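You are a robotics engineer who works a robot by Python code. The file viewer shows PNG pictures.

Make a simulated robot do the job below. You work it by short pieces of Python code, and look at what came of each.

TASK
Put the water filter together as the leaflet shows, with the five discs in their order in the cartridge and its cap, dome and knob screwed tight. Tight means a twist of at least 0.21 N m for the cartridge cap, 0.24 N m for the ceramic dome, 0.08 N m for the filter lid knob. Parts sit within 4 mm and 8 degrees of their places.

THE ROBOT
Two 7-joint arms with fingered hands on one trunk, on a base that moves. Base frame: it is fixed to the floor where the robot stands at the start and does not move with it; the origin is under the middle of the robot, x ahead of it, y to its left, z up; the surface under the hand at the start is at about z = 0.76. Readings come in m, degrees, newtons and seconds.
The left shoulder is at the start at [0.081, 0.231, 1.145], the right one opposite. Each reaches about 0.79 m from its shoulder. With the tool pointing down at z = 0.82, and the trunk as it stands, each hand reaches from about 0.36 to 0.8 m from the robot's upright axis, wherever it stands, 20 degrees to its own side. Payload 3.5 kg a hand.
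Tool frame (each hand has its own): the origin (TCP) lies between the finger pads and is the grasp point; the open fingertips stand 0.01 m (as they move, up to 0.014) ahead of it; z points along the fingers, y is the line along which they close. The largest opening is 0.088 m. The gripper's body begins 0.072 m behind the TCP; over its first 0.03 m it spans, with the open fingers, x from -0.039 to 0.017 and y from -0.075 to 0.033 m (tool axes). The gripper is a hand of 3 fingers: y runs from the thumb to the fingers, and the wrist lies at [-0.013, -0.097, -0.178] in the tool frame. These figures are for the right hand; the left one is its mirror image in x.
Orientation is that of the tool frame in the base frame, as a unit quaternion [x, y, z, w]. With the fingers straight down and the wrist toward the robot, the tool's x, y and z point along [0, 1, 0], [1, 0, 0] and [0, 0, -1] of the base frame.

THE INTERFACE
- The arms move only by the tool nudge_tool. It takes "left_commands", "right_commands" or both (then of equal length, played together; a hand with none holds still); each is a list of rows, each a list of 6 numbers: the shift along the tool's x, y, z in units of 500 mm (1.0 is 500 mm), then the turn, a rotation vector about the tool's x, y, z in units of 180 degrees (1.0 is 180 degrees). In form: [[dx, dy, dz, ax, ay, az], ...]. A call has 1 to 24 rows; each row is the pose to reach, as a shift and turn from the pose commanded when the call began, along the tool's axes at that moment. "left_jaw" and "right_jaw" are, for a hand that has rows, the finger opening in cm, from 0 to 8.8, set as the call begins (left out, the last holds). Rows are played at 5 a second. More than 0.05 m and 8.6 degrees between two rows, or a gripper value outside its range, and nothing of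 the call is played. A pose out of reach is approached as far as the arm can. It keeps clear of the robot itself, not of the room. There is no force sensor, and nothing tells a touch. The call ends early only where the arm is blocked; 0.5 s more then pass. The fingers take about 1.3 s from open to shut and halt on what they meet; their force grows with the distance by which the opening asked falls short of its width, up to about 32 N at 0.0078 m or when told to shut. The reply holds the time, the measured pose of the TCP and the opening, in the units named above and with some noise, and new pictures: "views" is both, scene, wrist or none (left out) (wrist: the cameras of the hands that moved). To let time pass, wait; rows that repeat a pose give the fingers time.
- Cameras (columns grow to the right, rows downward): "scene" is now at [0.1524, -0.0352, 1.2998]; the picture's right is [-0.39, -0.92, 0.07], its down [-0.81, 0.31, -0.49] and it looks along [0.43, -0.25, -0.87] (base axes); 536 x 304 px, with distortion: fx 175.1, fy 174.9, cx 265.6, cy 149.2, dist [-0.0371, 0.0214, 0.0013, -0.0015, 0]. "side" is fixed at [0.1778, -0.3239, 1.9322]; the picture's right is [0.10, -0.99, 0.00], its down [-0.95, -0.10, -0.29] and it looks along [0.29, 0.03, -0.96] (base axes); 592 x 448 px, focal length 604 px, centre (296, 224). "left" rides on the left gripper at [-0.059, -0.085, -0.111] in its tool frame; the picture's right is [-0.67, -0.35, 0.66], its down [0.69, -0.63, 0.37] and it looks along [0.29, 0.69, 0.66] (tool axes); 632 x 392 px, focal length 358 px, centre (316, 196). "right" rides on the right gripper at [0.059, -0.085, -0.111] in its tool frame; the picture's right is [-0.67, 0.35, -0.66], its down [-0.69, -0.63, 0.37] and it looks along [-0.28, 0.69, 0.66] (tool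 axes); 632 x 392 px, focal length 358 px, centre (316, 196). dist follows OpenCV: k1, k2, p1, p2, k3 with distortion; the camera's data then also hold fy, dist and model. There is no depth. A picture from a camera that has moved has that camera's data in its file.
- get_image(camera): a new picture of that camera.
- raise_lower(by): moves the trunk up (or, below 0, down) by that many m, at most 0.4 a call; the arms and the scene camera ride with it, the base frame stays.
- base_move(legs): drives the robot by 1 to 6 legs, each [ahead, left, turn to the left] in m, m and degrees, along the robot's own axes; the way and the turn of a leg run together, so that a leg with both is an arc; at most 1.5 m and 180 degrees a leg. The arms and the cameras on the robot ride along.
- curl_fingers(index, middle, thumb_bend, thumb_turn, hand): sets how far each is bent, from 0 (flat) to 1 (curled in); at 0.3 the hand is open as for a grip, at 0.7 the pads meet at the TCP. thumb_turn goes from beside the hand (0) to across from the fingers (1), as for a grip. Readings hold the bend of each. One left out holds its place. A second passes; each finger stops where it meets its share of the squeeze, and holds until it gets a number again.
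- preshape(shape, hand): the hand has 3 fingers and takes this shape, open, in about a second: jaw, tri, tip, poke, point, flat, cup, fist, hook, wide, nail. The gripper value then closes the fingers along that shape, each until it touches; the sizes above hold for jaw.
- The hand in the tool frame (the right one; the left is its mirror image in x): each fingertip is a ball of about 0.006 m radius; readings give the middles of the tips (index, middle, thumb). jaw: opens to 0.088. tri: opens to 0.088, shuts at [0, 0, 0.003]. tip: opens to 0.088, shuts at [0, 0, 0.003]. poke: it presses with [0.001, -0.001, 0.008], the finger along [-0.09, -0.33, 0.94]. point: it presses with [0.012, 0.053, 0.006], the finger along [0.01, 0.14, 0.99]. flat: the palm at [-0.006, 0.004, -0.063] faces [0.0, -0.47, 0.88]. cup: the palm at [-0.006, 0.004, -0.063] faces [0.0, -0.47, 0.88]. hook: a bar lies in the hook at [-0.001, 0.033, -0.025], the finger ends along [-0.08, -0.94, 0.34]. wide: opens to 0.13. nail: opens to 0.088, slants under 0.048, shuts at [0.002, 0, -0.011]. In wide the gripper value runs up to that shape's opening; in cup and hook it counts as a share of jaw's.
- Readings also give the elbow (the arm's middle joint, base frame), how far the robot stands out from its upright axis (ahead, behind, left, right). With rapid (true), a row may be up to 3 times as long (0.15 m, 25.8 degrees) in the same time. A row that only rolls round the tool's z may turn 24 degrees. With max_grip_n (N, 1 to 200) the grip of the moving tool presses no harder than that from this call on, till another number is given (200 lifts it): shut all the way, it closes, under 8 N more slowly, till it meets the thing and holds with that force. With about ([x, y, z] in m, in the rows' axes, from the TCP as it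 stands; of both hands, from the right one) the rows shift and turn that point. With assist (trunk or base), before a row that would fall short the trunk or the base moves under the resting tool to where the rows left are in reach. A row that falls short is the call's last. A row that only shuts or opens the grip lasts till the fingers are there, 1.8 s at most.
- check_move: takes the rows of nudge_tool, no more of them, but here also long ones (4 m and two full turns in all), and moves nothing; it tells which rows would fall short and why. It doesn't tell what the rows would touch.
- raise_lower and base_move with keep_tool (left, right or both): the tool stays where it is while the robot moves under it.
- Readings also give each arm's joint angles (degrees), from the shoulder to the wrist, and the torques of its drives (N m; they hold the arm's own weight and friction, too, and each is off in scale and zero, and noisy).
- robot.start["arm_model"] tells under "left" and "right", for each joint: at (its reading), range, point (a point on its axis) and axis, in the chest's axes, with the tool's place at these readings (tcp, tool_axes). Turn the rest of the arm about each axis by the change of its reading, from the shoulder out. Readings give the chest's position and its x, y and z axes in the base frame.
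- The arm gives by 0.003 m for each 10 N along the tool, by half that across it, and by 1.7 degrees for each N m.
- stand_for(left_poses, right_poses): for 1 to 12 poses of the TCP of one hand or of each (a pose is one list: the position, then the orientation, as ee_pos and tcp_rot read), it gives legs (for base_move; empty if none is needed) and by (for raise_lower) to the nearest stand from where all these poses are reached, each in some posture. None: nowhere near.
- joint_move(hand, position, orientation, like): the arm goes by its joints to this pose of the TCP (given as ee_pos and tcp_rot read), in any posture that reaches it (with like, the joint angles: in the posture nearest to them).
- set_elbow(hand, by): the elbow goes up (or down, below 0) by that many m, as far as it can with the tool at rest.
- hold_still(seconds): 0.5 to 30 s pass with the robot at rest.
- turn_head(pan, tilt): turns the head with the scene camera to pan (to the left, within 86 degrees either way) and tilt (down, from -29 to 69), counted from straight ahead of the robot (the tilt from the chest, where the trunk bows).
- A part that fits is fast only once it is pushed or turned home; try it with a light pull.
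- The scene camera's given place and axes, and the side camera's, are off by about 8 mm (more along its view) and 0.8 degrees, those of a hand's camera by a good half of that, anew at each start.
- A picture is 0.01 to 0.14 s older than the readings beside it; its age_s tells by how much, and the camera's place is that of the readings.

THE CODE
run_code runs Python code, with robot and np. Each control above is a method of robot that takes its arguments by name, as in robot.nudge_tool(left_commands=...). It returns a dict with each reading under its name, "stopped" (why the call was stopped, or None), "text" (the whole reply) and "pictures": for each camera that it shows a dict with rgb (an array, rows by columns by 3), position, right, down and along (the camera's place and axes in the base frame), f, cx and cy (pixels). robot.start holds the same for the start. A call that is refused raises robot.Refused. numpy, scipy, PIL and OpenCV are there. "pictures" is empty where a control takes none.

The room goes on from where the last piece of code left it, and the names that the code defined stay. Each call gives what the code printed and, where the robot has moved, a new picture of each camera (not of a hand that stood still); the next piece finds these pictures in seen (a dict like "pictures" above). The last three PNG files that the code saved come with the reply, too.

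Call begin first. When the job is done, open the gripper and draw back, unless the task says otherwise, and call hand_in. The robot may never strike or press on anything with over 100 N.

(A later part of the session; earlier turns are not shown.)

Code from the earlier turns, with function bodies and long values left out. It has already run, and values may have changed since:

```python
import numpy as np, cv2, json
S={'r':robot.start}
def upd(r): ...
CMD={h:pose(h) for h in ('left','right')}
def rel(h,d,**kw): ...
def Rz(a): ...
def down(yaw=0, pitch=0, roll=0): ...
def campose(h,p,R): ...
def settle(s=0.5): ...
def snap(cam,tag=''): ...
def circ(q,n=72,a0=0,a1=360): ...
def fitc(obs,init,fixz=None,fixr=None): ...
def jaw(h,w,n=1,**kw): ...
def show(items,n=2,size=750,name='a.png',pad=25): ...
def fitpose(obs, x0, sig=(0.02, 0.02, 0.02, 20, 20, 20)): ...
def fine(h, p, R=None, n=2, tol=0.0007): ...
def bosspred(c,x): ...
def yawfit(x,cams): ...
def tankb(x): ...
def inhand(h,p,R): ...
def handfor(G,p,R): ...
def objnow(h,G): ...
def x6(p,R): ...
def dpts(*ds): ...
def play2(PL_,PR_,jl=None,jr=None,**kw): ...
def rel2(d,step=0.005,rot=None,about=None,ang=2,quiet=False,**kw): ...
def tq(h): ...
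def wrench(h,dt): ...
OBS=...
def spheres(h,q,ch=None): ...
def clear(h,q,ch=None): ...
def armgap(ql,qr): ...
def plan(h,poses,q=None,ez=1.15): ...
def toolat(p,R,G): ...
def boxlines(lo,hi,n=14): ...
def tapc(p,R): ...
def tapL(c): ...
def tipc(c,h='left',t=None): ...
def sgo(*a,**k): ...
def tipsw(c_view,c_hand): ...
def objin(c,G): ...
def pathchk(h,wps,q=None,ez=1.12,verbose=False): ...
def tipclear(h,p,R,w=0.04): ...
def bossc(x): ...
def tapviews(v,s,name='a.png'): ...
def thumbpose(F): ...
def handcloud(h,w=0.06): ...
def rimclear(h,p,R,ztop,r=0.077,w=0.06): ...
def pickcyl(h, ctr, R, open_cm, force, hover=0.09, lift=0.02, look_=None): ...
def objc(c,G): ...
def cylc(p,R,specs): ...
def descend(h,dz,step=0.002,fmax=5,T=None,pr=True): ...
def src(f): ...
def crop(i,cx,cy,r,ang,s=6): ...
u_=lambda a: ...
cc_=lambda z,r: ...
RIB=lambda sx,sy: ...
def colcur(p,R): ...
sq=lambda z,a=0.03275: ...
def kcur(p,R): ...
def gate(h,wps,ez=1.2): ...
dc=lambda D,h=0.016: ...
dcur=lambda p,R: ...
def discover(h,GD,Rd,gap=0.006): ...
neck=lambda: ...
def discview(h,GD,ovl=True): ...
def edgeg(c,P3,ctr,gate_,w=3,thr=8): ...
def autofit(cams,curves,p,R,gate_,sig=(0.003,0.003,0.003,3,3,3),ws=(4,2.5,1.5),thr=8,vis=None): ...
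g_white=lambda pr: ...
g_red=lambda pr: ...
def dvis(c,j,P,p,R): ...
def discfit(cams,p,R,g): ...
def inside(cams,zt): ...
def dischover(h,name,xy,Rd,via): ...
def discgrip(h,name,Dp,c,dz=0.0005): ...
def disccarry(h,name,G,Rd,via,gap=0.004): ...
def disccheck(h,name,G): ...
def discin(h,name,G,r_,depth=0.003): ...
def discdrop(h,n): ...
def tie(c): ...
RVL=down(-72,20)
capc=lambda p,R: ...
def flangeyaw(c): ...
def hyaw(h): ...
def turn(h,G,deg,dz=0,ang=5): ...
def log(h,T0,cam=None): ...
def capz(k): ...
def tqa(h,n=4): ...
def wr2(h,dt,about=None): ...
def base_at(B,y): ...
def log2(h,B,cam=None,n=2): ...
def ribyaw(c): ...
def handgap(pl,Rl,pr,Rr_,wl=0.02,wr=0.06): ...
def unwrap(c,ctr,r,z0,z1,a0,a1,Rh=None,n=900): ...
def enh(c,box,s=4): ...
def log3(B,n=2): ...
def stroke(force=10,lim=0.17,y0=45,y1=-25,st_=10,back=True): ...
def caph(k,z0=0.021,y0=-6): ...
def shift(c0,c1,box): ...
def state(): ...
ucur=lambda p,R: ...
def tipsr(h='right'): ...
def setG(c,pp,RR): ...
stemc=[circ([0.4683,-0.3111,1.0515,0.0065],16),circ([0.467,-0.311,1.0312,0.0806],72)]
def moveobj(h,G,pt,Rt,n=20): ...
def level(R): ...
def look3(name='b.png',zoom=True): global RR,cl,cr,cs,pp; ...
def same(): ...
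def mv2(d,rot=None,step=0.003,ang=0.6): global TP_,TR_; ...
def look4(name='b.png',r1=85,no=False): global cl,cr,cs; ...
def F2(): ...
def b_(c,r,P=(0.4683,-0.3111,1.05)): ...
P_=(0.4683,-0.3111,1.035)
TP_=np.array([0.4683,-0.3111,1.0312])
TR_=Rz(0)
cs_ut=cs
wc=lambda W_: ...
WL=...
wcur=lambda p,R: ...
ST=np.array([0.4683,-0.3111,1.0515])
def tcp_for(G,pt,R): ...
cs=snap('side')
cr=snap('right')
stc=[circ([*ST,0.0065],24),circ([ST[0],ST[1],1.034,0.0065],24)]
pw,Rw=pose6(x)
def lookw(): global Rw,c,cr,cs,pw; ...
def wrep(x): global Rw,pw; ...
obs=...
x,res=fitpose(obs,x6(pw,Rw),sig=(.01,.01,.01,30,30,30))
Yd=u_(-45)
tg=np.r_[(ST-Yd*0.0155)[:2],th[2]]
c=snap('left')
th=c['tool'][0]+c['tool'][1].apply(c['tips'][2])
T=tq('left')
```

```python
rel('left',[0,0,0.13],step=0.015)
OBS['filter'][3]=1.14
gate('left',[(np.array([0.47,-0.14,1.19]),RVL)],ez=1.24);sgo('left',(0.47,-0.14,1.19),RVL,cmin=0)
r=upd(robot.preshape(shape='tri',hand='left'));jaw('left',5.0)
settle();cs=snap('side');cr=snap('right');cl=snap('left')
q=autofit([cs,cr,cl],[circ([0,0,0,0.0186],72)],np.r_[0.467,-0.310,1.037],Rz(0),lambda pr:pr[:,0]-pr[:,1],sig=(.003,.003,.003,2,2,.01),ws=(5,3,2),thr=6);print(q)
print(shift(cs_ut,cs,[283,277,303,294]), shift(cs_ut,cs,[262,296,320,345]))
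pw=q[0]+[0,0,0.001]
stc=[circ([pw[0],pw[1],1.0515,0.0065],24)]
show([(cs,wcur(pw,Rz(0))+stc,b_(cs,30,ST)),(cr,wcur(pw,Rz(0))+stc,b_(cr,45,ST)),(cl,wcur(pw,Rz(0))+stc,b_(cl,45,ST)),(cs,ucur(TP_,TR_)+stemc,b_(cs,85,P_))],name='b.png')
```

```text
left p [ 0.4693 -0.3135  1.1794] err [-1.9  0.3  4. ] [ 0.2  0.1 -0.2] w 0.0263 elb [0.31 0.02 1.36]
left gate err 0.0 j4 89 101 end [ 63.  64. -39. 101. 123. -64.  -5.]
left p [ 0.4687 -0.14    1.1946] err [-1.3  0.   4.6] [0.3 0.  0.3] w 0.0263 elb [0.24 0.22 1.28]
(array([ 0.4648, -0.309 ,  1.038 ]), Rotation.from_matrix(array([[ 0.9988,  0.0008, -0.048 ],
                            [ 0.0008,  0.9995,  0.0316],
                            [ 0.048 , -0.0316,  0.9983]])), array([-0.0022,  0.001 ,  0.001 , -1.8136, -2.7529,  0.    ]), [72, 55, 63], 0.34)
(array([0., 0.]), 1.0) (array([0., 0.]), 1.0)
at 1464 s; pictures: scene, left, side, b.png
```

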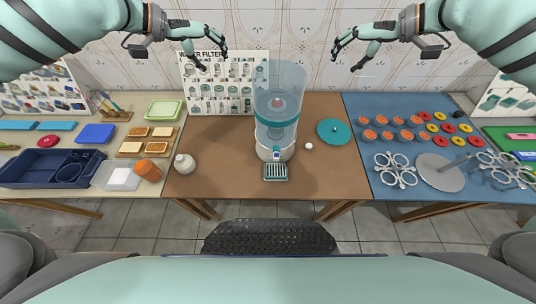

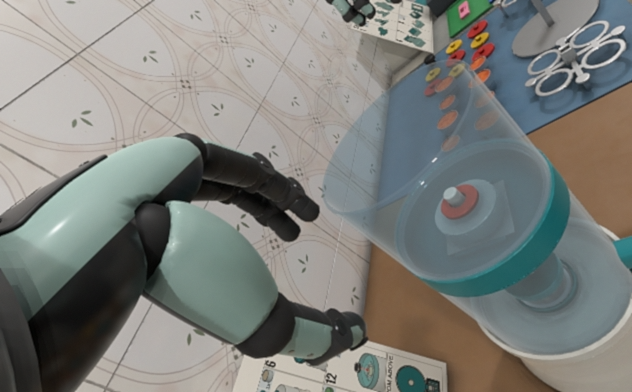

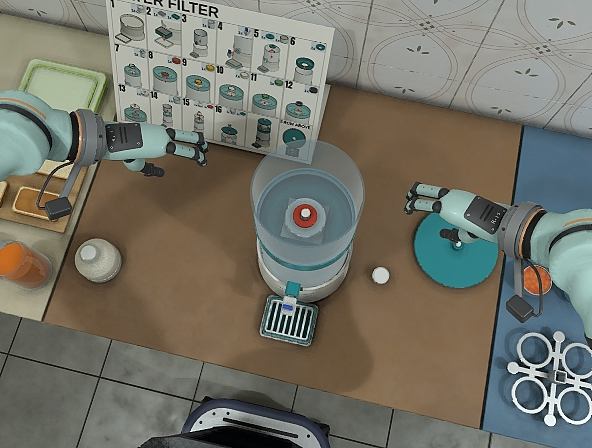

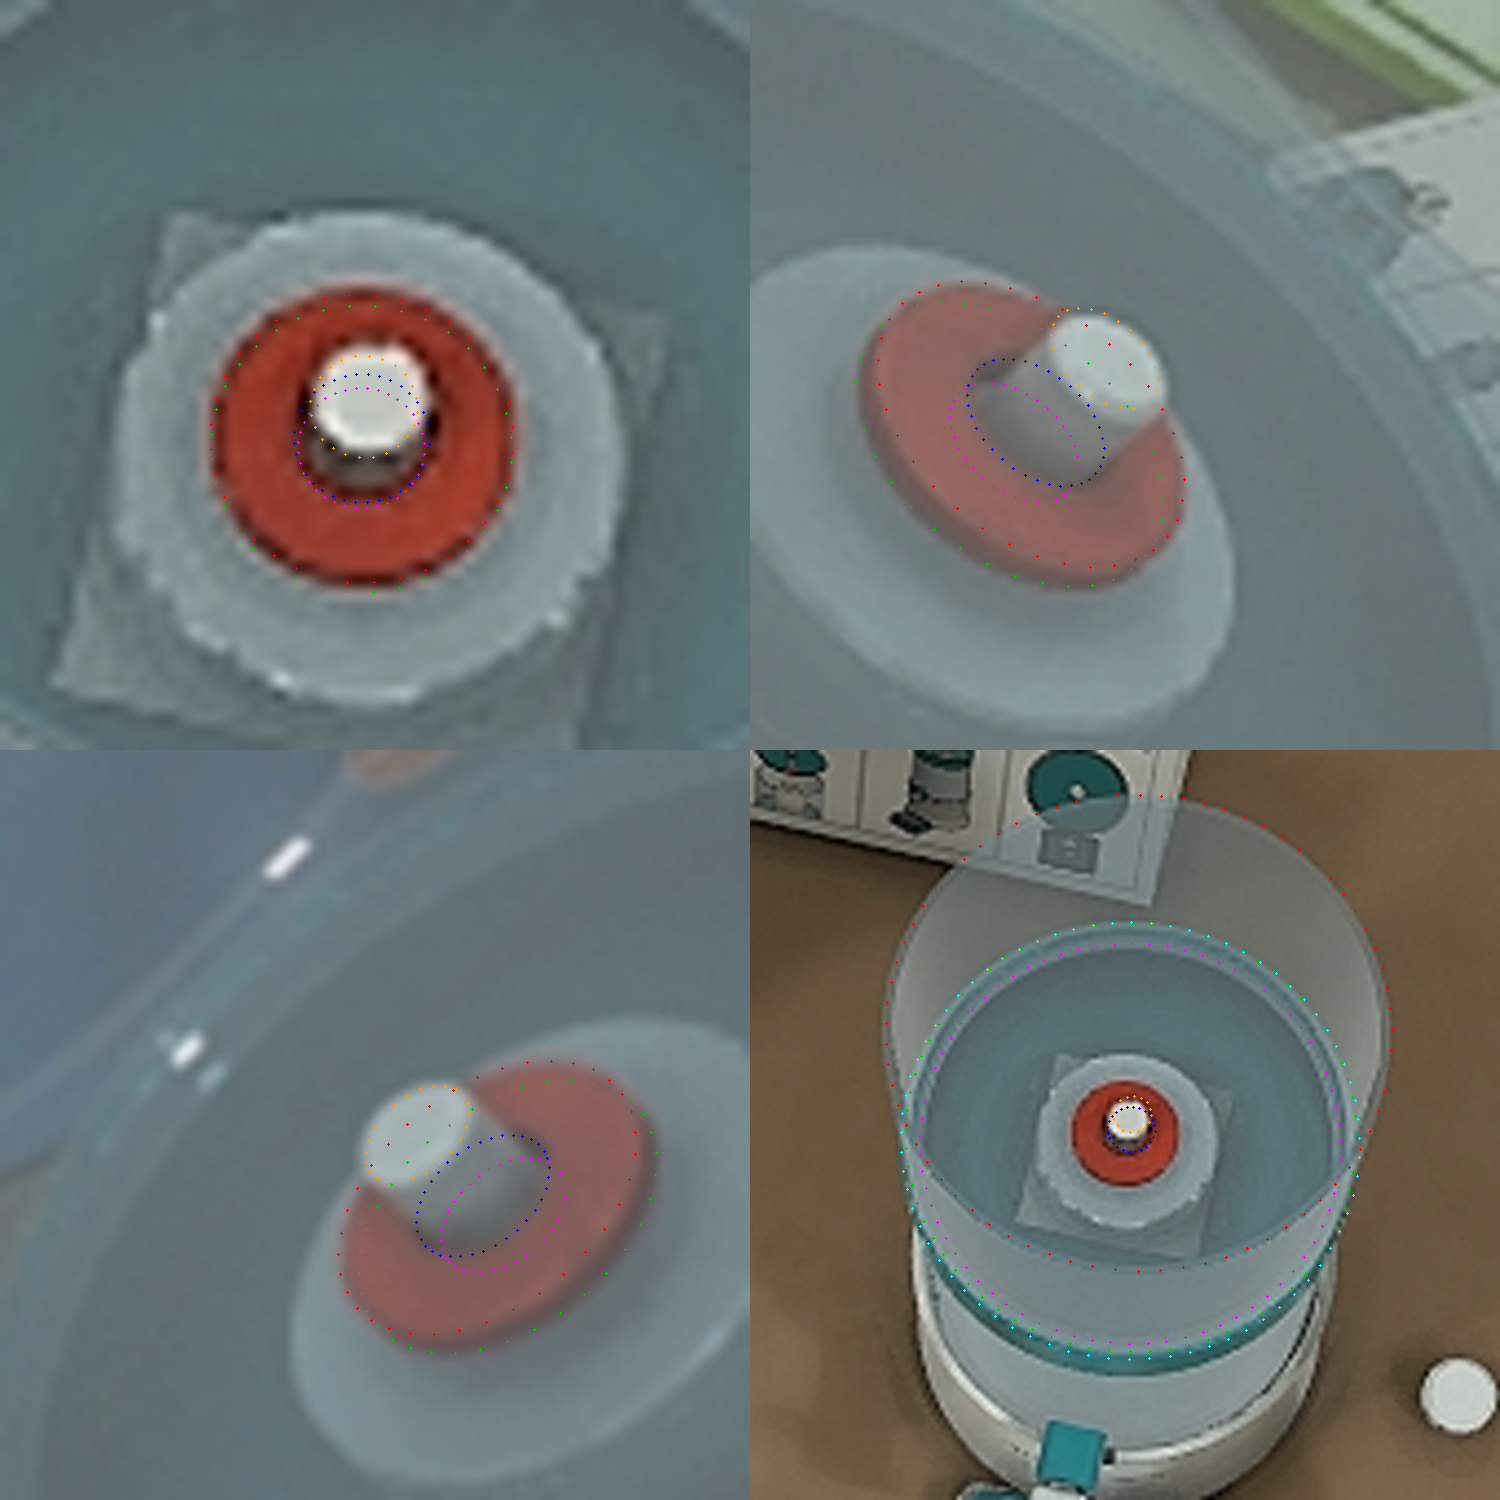

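```python
ST=np.array([0.4660,-0.3095,1.0515])
RD=down(-10,0)
w1=(np.array([0.45,0.03,1.08]),down(-30,5));w2=(np.array([0.4162,0.0833,0.90]),RD);w3=(np.array([0.4162,0.0833,0.833]),RD)
pathchk('left',[w1,w2,w3],ez=1.18);gate('left',[w1,w2,w3],ez=1.18)
sgo('left',*w1);c0=snap('left');sgo('left',*w2);c=fine('left',w2[0]);cs=snap('side')
D_=np.array([0.4162,0.0833,0.76])
dc=lambda D_:[circ([D_[0],D_[1],0.84,0.0142],36),circ([D_[0],D_[1],0.76,0.042],60)]
show([(c,dc(D_),[230,100,520,390]),(c,[],[230,100,520,390]),(cs,dc(D_),b_(cs,50,D_+[0,0,0.04])),(c0,dc(D_))],name='b.png')
```

```text
left max err 0.0 j4 105 118 min clear (0.042, 'orange', 13) end [ 29.  73. -63. 105.  35. -42.  78.]
left gate err 0.0 j4 105 118 end [ 29.  73. -63. 105.  35. -42.  78.]
left p [0.4492 0.0318 1.0845] err [-0.8  1.8  4.5] [ 0.1 -0.1 -0.2] w 0.0498 elb [0.14 0.28 1.31]
left p [0.4162 0.084  0.9049] err [0.  0.7 4.9] [ 0.2 -0.1  0. ] w 0.0498 elb [0.15 0.29 1.24]
fine left [0.4153 0.0826 0.9009] [-0.9 -0.7  0.9]
at 1473 s; pictures: scene, left, side, b.png
```

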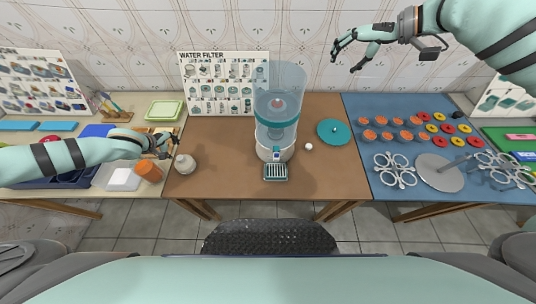

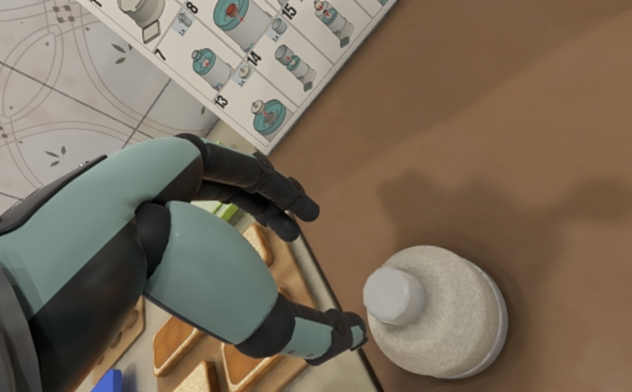

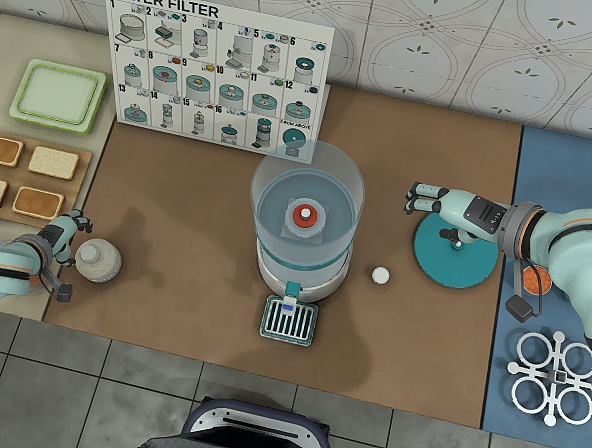

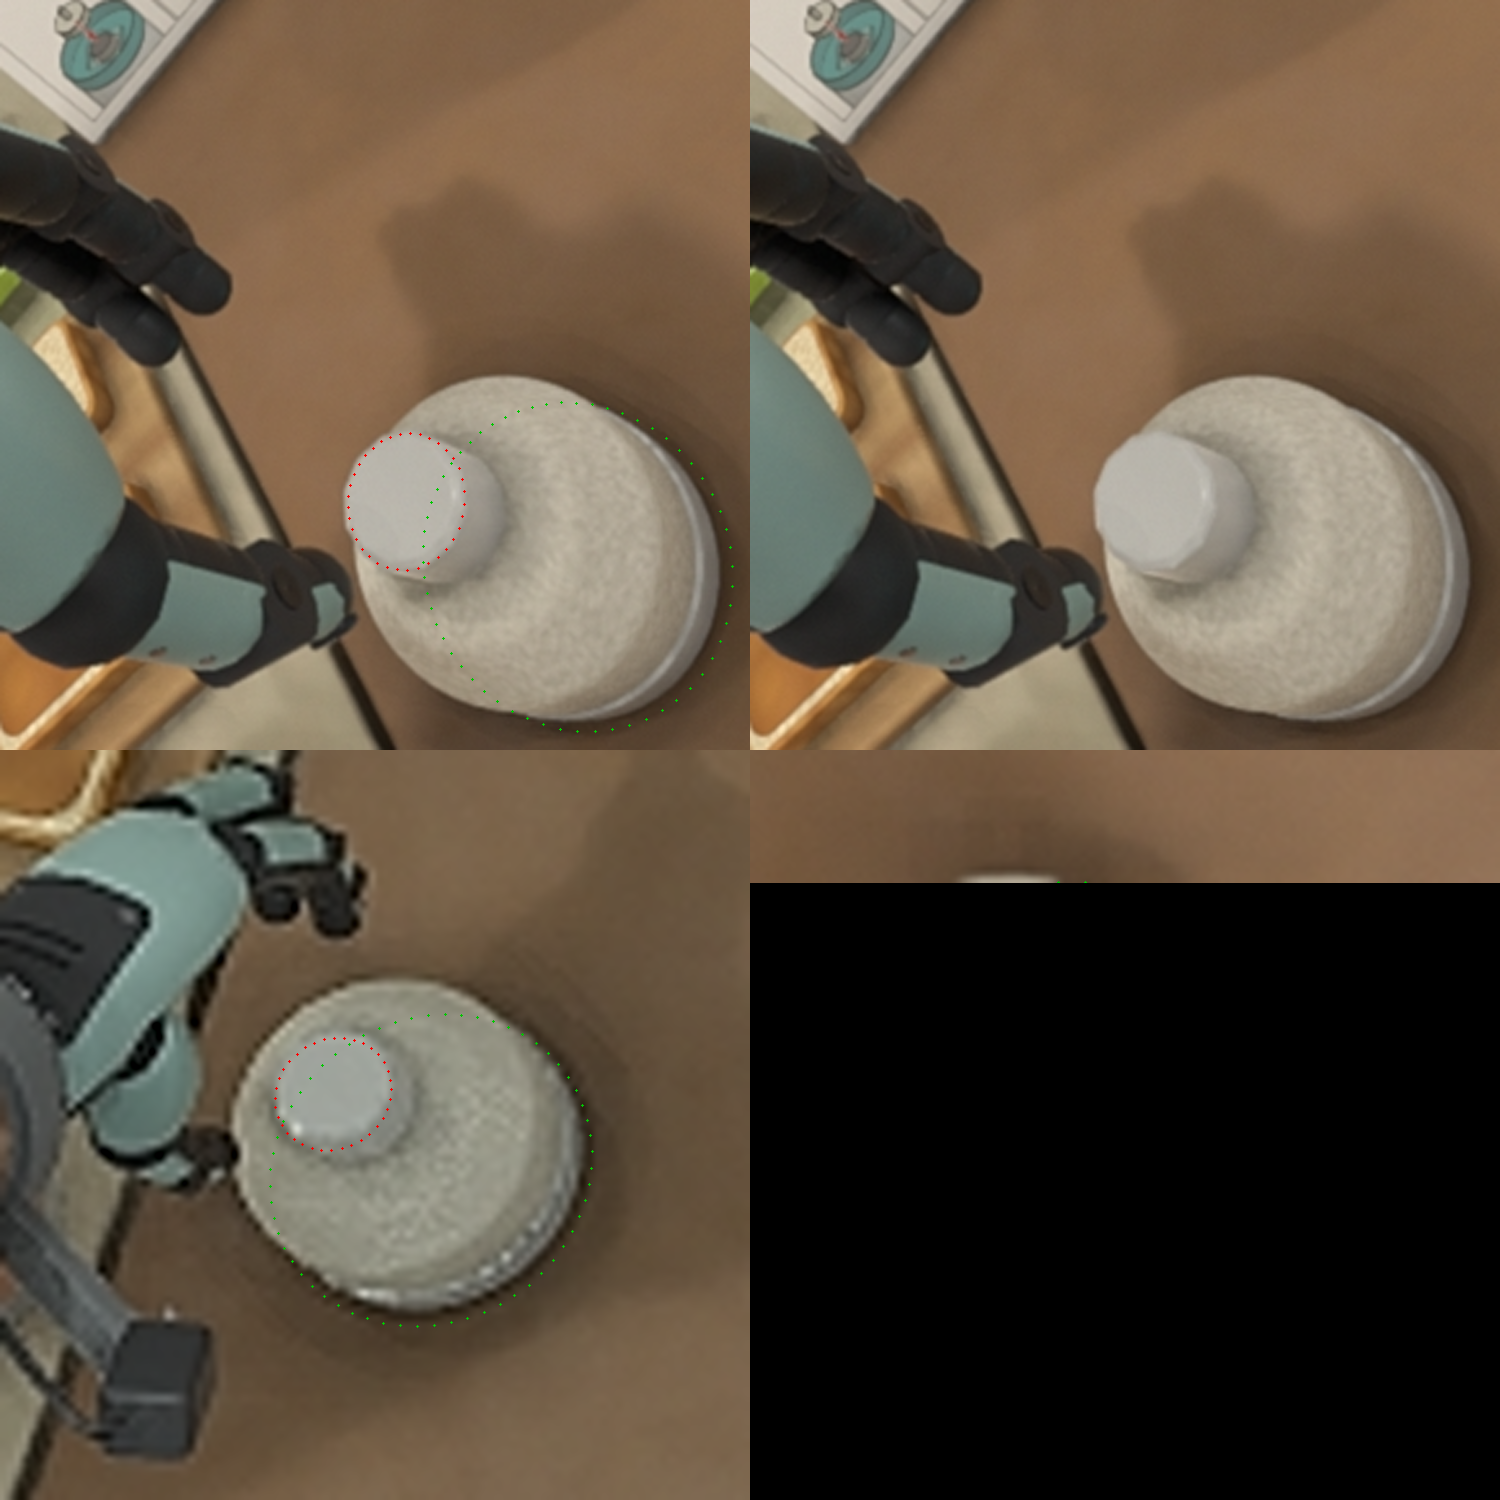

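```python
kt=dpts((1095,500),(1110,455),(1160,432),(1200,455),(1217,505),(1205,550),(1160,570),(1115,550),(275,1098),(335,1032),(393,1090),(330,1152))
print('knob top',fitc(kt,np.array([0.4162,0.0833,0.84,0.0145])))
kb=dpts((1230,462),(1255,515),(1240,560),(1190,586),(412,1100),(395,1145),(360,1162))
print('knob bottom',fitc(kb,np.array([0.4162,0.0833,0.82,0.0145]),fixr=0.0145))
bb=dpts((1390,435),(1440,490),(1469,570),(1455,645),(1400,700),(1325,720),(583,1150),(560,1235),(490,1295),(420,1310),(560,1075))
print('base',fitc(bb,np.array([0.4162,0.0833,0.762,0.04])),fitc(bb,np.array([0.4162,0.0833,0.762,0.04]),fixz=0.7605))
sh=dpts((1255,376),(1180,397),(1135,435),(1107,560),(1140,640),(1200,695),(232,1130),(270,1040),(340,990),(400,980),(255,1205))
print('shoulder',fitc(sh,np.array([0.4162,0.0833,0.795,0.038])))
```

```text
knob top (array([0.4171, 0.0837, 0.8386, 0.0147]), 0.7688693324132396)
knob bottom (array([0.4142, 0.0829, 0.8265, 0.0145]), 0.21307391282163757)
base (array([0.4181, 0.0849, 0.7544, 0.0398]), 0.43735354930711107) (array([0.4159, 0.0837, 0.7605, 0.039 ]), 0.48471494658171493)
shoulder (array([0.4189, 0.0845, 0.7959, 0.039 ]), 0.42623908166098534)
at 1473 s; pictures: none, as the robot has not moved
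```

```python
D_=np.array([0.4168,0.0836,0.839])
p=D_-[0,0,0.0072]-RD.apply([0,0,0.0028])
rel('left',p+[0,0,0.02]-c['tool'][0],step=0.012,jaw=4.6);c=fine('left',p+[0,0,0.02])
T=tq('left');rel('left',[0,0,-0.02],step=0.005);c0=fine('left',p);print(wrench('left',tq('left')-T)[:3])
jaw('left',3.4);jaw('left',0,max_grip_n=15);settle();c1=snap('left');print(c1['tips'],S['r']['left_grip_width'])
T=tq('left');rel('left',[0,0,0.025],step=0.005);settle(1);print(wrench('left',tq('left')-T)[:3]);c2=snap('left');print(c2['tips']);cs=snap('side')
DL={'kt':circ([0,0,0.079,0.0147],360),'base':circ([0,0,0,0.0392],360),'sh':circ([0,0,0.036,0.0385],360)}
dcur=lambda p,R:[p+R.apply(v[::8]) for v in DL.values()]
GD=setG(c1,D_-[0,0,0.079],Rz(0))
bx=[230,170,460,392]
show([(c0,dcur(D_-[0,0,0.079],Rz(0)),bx),(c1,dcur(D_-[0,0,0.079],Rz(0)),bx),(c2,dcur(*objc(c2,GD)),bx),(cs,dcur(*objc(c2,GD)),b_(cs,50,D_))],name='b.png')
```

```text
left p [0.4162 0.0845 0.8558] err [-1.6  1.6  5.5] [ 0.2 -0.   0. ] w 0.0459 elb [0.15 0.28 1.2 ]
fine left [0.417  0.0838 0.855 ] [0.2 0.2 0.4]
left p [0.4173 0.0832 0.8343] err [-1.1  0.9  5.3] [ 0.2 -0.1  0. ] w 0.0459 elb [0.15 0.27 1.18]
fine left [0.4174 0.083  0.8343] [ 0.6 -0.6 -0.3]
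[-0.4236  0.0932  0.6487]
[[-0.0079, 0.0162, 0.0038], [0.0067, 0.0165, 0.0033], [0.0, -0.0191, 0.0024]] 0.0217
left p [0.418  0.0829 0.8598] err [-0.4  0.6  5.8] [ 0.2 -0.1  0. ] w 0.0214 elb [0.15 0.28 1.2 ]
[-1.2123 -0.2567 -1.8553]
[[-0.0084, 0.0155, 0.0033], [0.0088, 0.0165, 0.0033], [-0.0015, -0.0175, 0.0023]]
at 1483 s; pictures: scene, left, side, b.png
```

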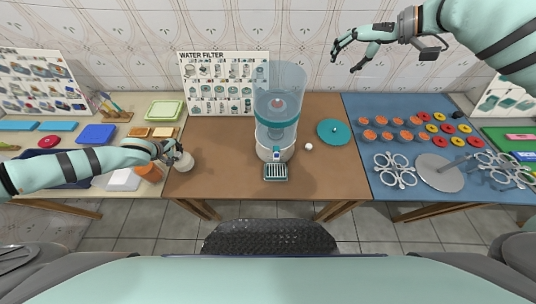

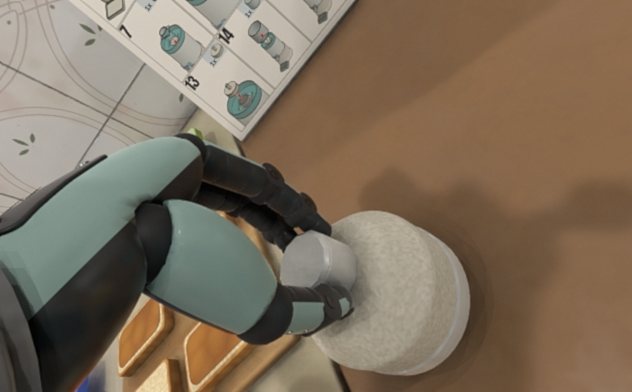

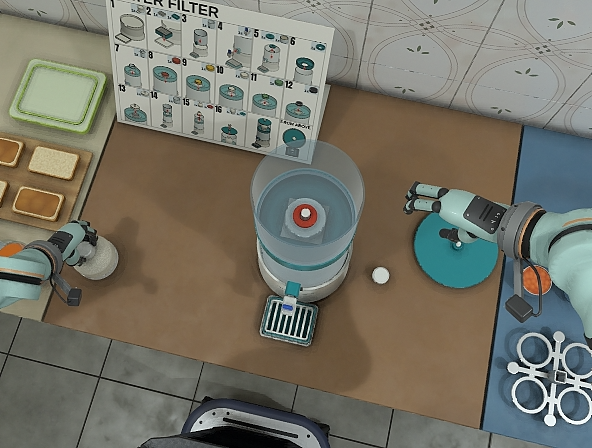

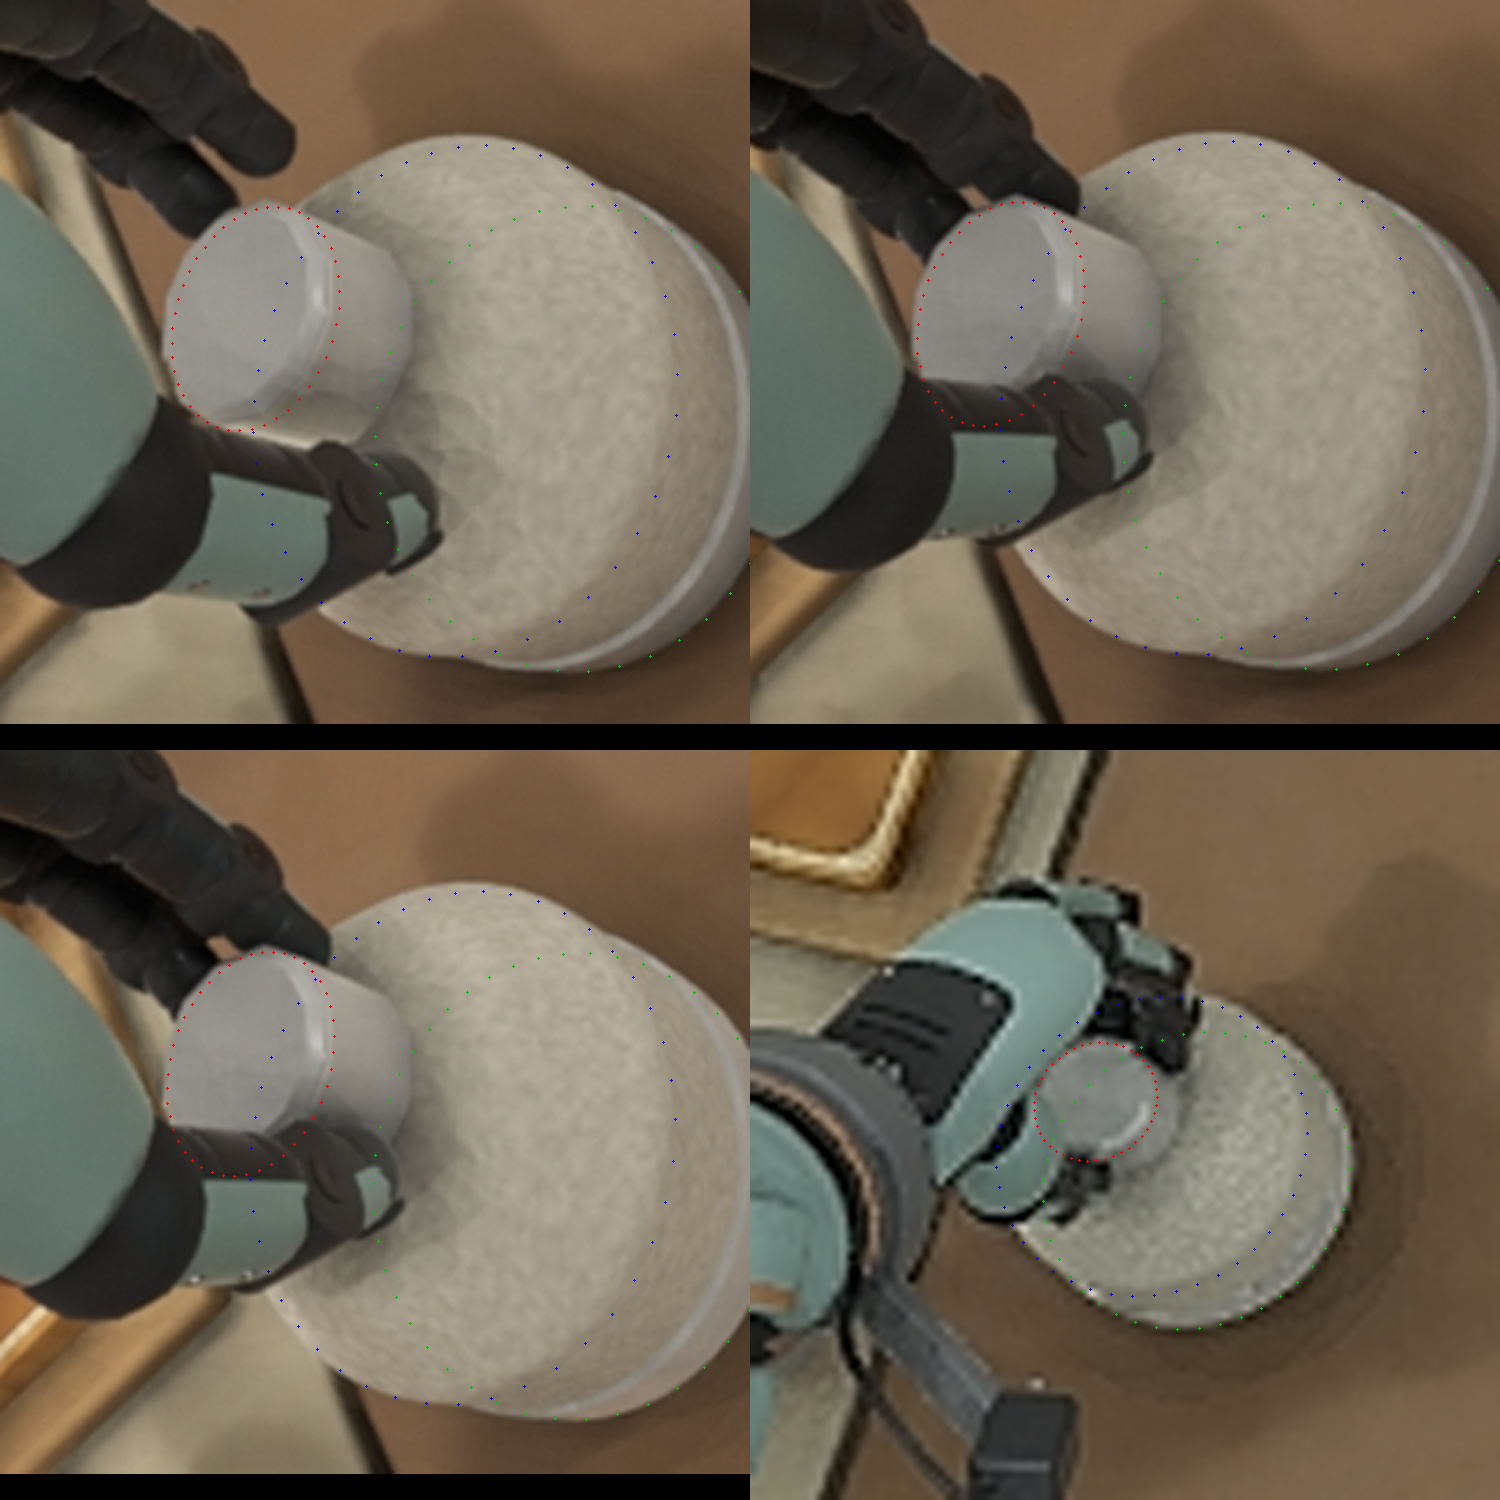

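```python
OBS.pop('dome',None)
RD2=down(-10,0)
GD=setG(c1,D_-[0,0,0.079],Rz(0))
RDp=down(-20,0);Rob=RDp*GD[1]
def hd(pt,R=None):
    R=RDp if R is None else R
    return (np.array(pt)-R.apply(GD[0]),R)
w1=hd([0.43,0.03,1.0],down(-20,0));w2=hd([0.45,-0.10,1.165],down(-30,0));w3=hd([ST[0],ST[1],1.165]);w4=hd([ST[0],ST[1],1.063]);w5=hd([ST[0],ST[1],1.038])
OBS['filter'][3]=1.04
for yw in (20,0,-20,-50,-80): print(yw,end=' ');pathchk('left',[w1,w2,hd([ST[0],ST[1],1.165],down(yw)),hd([ST[0],ST[1],1.04],down(yw))],ez=1.3)
print([handgap(*w,*CMD['right'],wl=0.03,wr=0.045) for w in (w3,w4)])
```

```text
20 left max err 0.0 j4 72 124 min clear (0.082, 'orange', 13) end [  96.   20.  -75.   80.  100. -121.  145.]
0 left max err 0.0 j4 81 124 min clear (0.082, 'orange', 13) end [  94.   27.  -75.   87.   90. -105.  121.]
-20 left max err 0.0 j4 85 124 min clear (0.082, 'orange', 13) end [ 93.  32. -75.  91.  86. -88.  96.]
-50 left max err 0.0 j4 82 124 min clear (0.082, 'orange', 13) end [ 91.  37. -75.  89.  93. -66.  51.]
-80 left max err 0.0 j4 70 124 min clear (0.082, 'orange', 13) end [ 91.  36. -76.  78. 121. -62.   0.]
[0.107, 0.1023]
at 1483 s; pictures: none, as the robot has not moved
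```

```python
RDp=down(-55,0)
w3=hd([ST[0],ST[1],1.165]);w4=hd([ST[0],ST[1],1.0635]);w2=hd([0.45,-0.12,1.165],down(-40,0))
gate('left',[w1,w2,w3,w4],ez=1.3)
rel('left',[0,0,0.06],step=0.015,quiet=True)
sgo('left',*w1,step=0.025,cmin=0);sgo('left',*w2,step=0.025,cmin=0);print(S['r']['left_fingertips'])
sgo('left',*w3,step=0.02,cmin=0);c=fine('left',w3[0]);print(c['tips'])
rel('left',[0,0,w4[0][2]-w3[0][2]],step=0.012);c=fine('left',w4[0])
def lookd(name='b.png'):
    global c,cs,cr,pd_,Rd_
    settle();c=snap('left');cs=snap('side');cr=snap('right');pd_,Rd_=objc(c,GD);print(pd_,Rd_.apply([0,0,1]),c['tips'])
    wsh=[circ([0.4650,-0.3090,1.0385,0.0186],36),circ([*ST,0.0065],16)]
    cu=dcur(pd_,Rd_)+wsh
    show([(c,cu,[260,170,500,392]),(cs,cu,b_(cs,55,ST+[0,0,0.02])),(cr,cu,b_(cr,95,ST+[0,0,0.03])),(cr,[],b_(cr,65,ST))],name=name)
lookd()
```

```text
left gate err 0.0 j4 81 124 end [ 91.  37. -70.  87.  99. -69.  43.]
left p [0.4291 0.0298 1.0794] err [-1.5 -0.1  6.1] [ 0.2  0.1 -0.1] w 0.0214 elb [0.15 0.28 1.31]
left p [ 0.4485 -0.1188  1.2433] err [-2.   1.5  5. ] [ 0.3 -0.   0.2] w 0.0214 elb [0.25 0.2  1.35]
[[-0.0076, 0.0159, 0.0022], [0.0088, 0.0165, 0.0033], [-0.0003, -0.0186, 0.002]]
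left p [ 0.465  -0.3117  1.2416] err [-1.4 -1.8  3.3] [0.1 0.3 0.1] w 0.0209 elb [0.31 0.04 1.35]
fine left [ 0.4662 -0.3098  1.2378] [-0.2  0.2 -0.5]
[[-0.0076, 0.0159, 0.0022], [0.0088, 0.0165, 0.0033], [-0.0003, -0.0186, 0.002]]
left p [ 0.4657 -0.3086  1.1373] err [-3.5 -0.2  3.9] [0.2 0.2 0.1] w 0.0209 elb [0.32 0.05 1.29]
fine left [ 0.4662 -0.3102  1.1372] [-0.2 -0.3  0.4]
[ 0.4657 -0.3095  1.0639] [ 0.0065 -0.0024  1.    ] [[-0.0076, 0.0159, 0.0022], [0.0088, 0.0165, 0.0033], [-0.0003, -0.0186, 0.002]]
at 1502 s; pictures: scene, left, side, b.png
```

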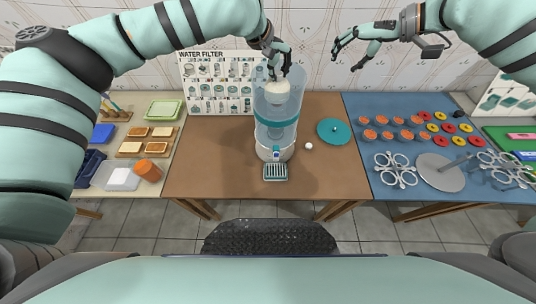

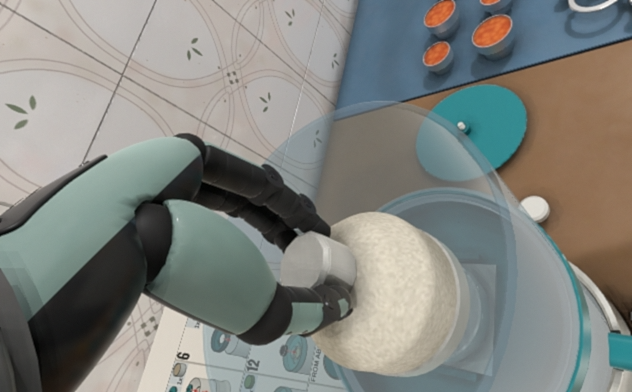

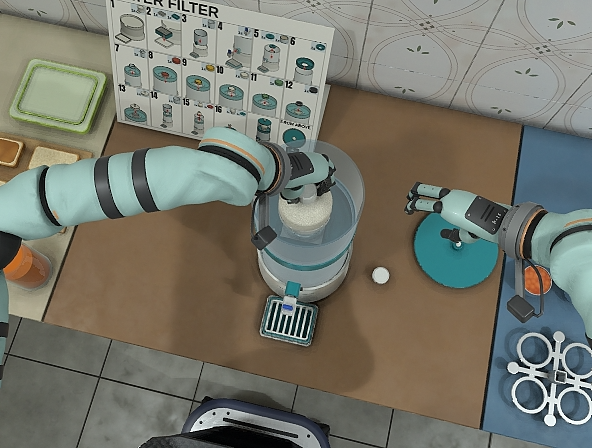

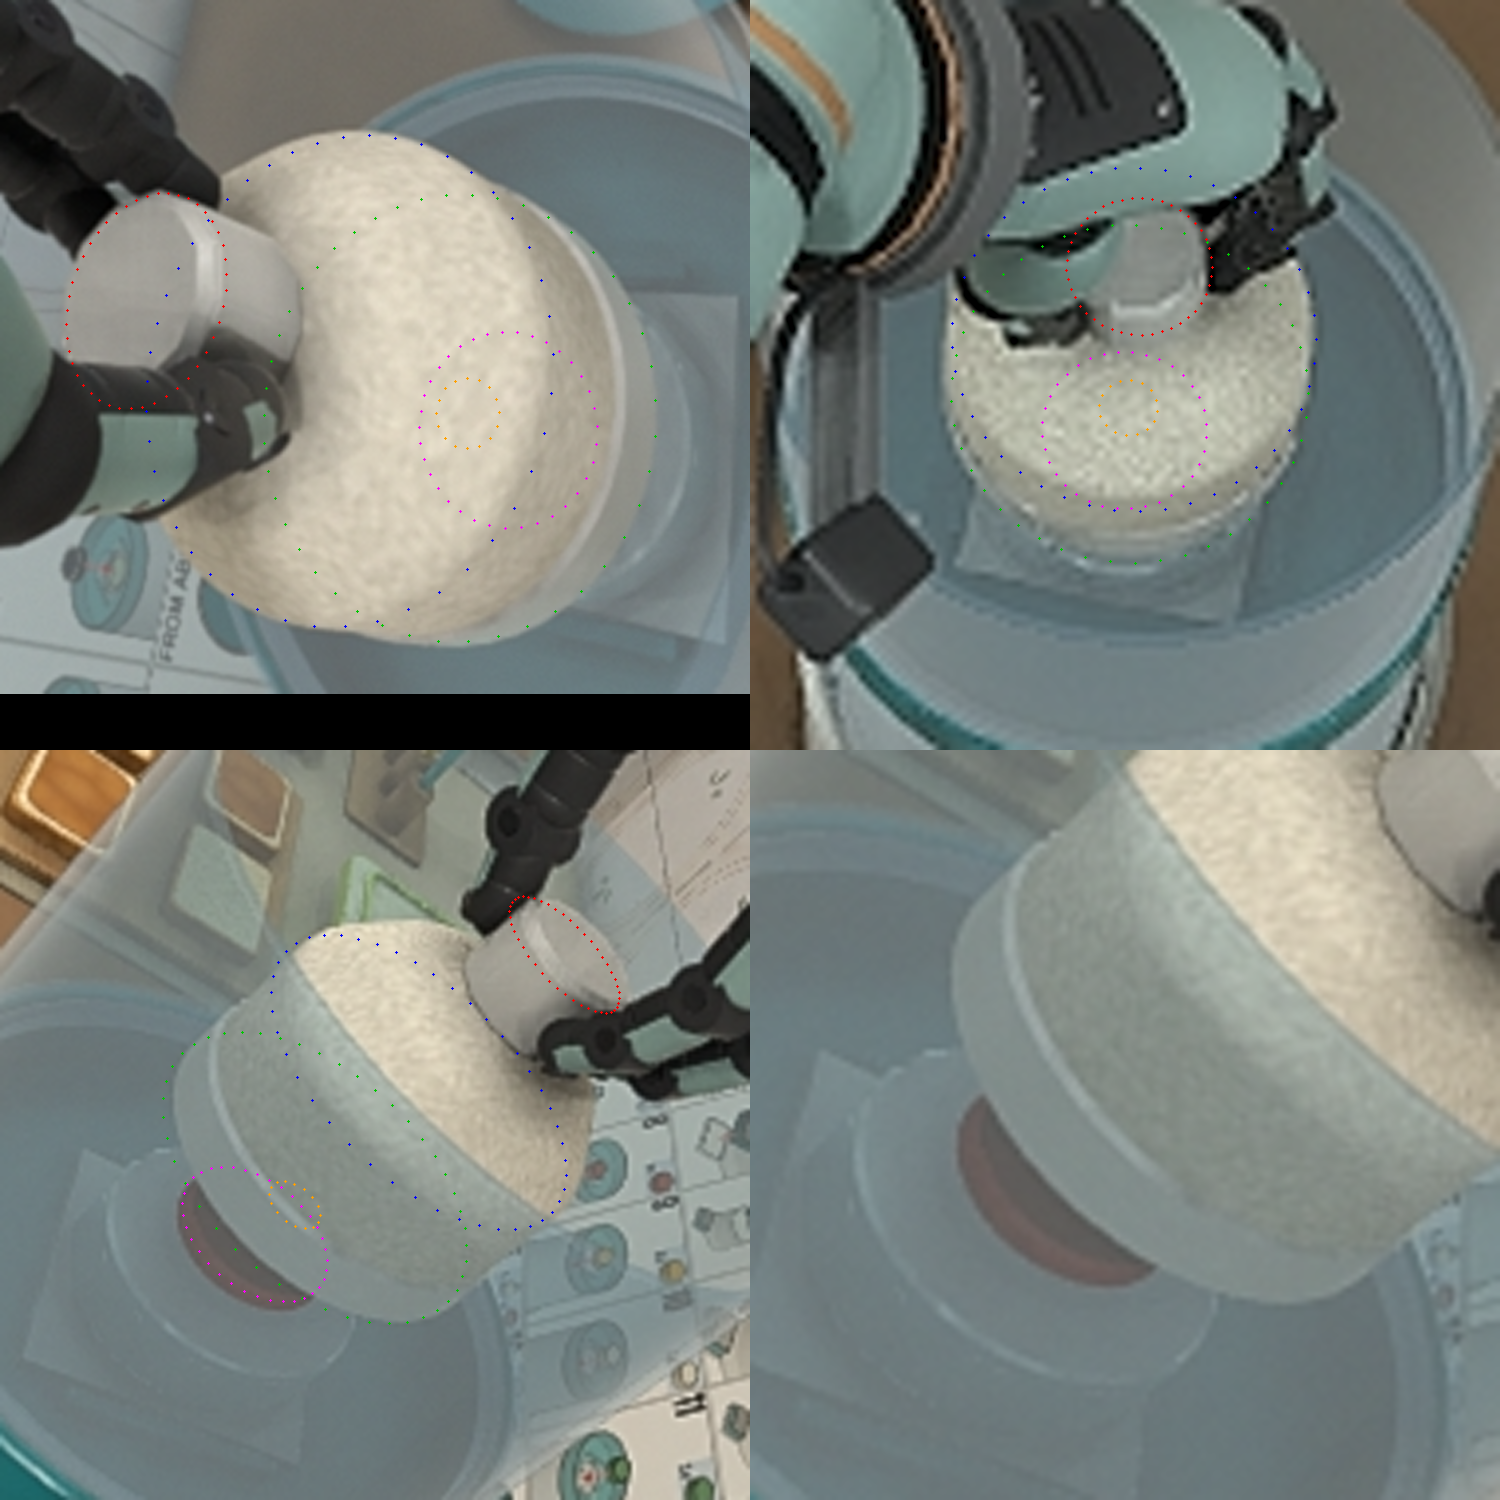

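```python
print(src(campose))
PV2=np.array([0.44,-0.51,1.03]);RV2=down(62,42)
print(campose('right',PV2,RV2)['position'] if isinstance(campose('right',PV2,RV2),dict) else campose('right',PV2,RV2))
pathchk('right',[(PV2,RV2)],ez=1.15);gate('right',[(PV2,RV2)],ez=1.15)
```

```text
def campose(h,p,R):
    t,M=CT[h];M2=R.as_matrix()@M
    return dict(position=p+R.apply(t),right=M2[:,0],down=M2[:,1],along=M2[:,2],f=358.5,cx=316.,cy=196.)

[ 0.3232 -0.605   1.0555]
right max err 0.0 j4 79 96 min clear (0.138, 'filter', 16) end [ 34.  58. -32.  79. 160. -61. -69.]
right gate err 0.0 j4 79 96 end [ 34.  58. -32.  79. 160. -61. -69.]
at 1502 s; pictures: none, as the robot has not moved
```

```python
sgo('right',PV2,RV2);settle()
cr=snap('right');pd_,Rd_=objc(snap('left'),GD)
wsh=[circ([0.4650,-0.3090,1.0385,0.0186],36),circ([*ST,0.0065],16)]
show([(cr,[],b_(cr,70,ST+[0,0,0.02])),(cr,dcur(pd_,Rd_)+wsh,b_(cr,70,ST+[0,0,0.02])),(cr,[],[0,0,632,392])],name='b.png')
```

```text
right p [ 0.4399 -0.5132  1.0269] err [-0.1 -3.2 -3.1] [-0.1 -0.2  0.1] w 0.0444 elb [ 0.07 -0.68  1.1 ]
at 1505 s; pictures: scene, right, side, b.png
```

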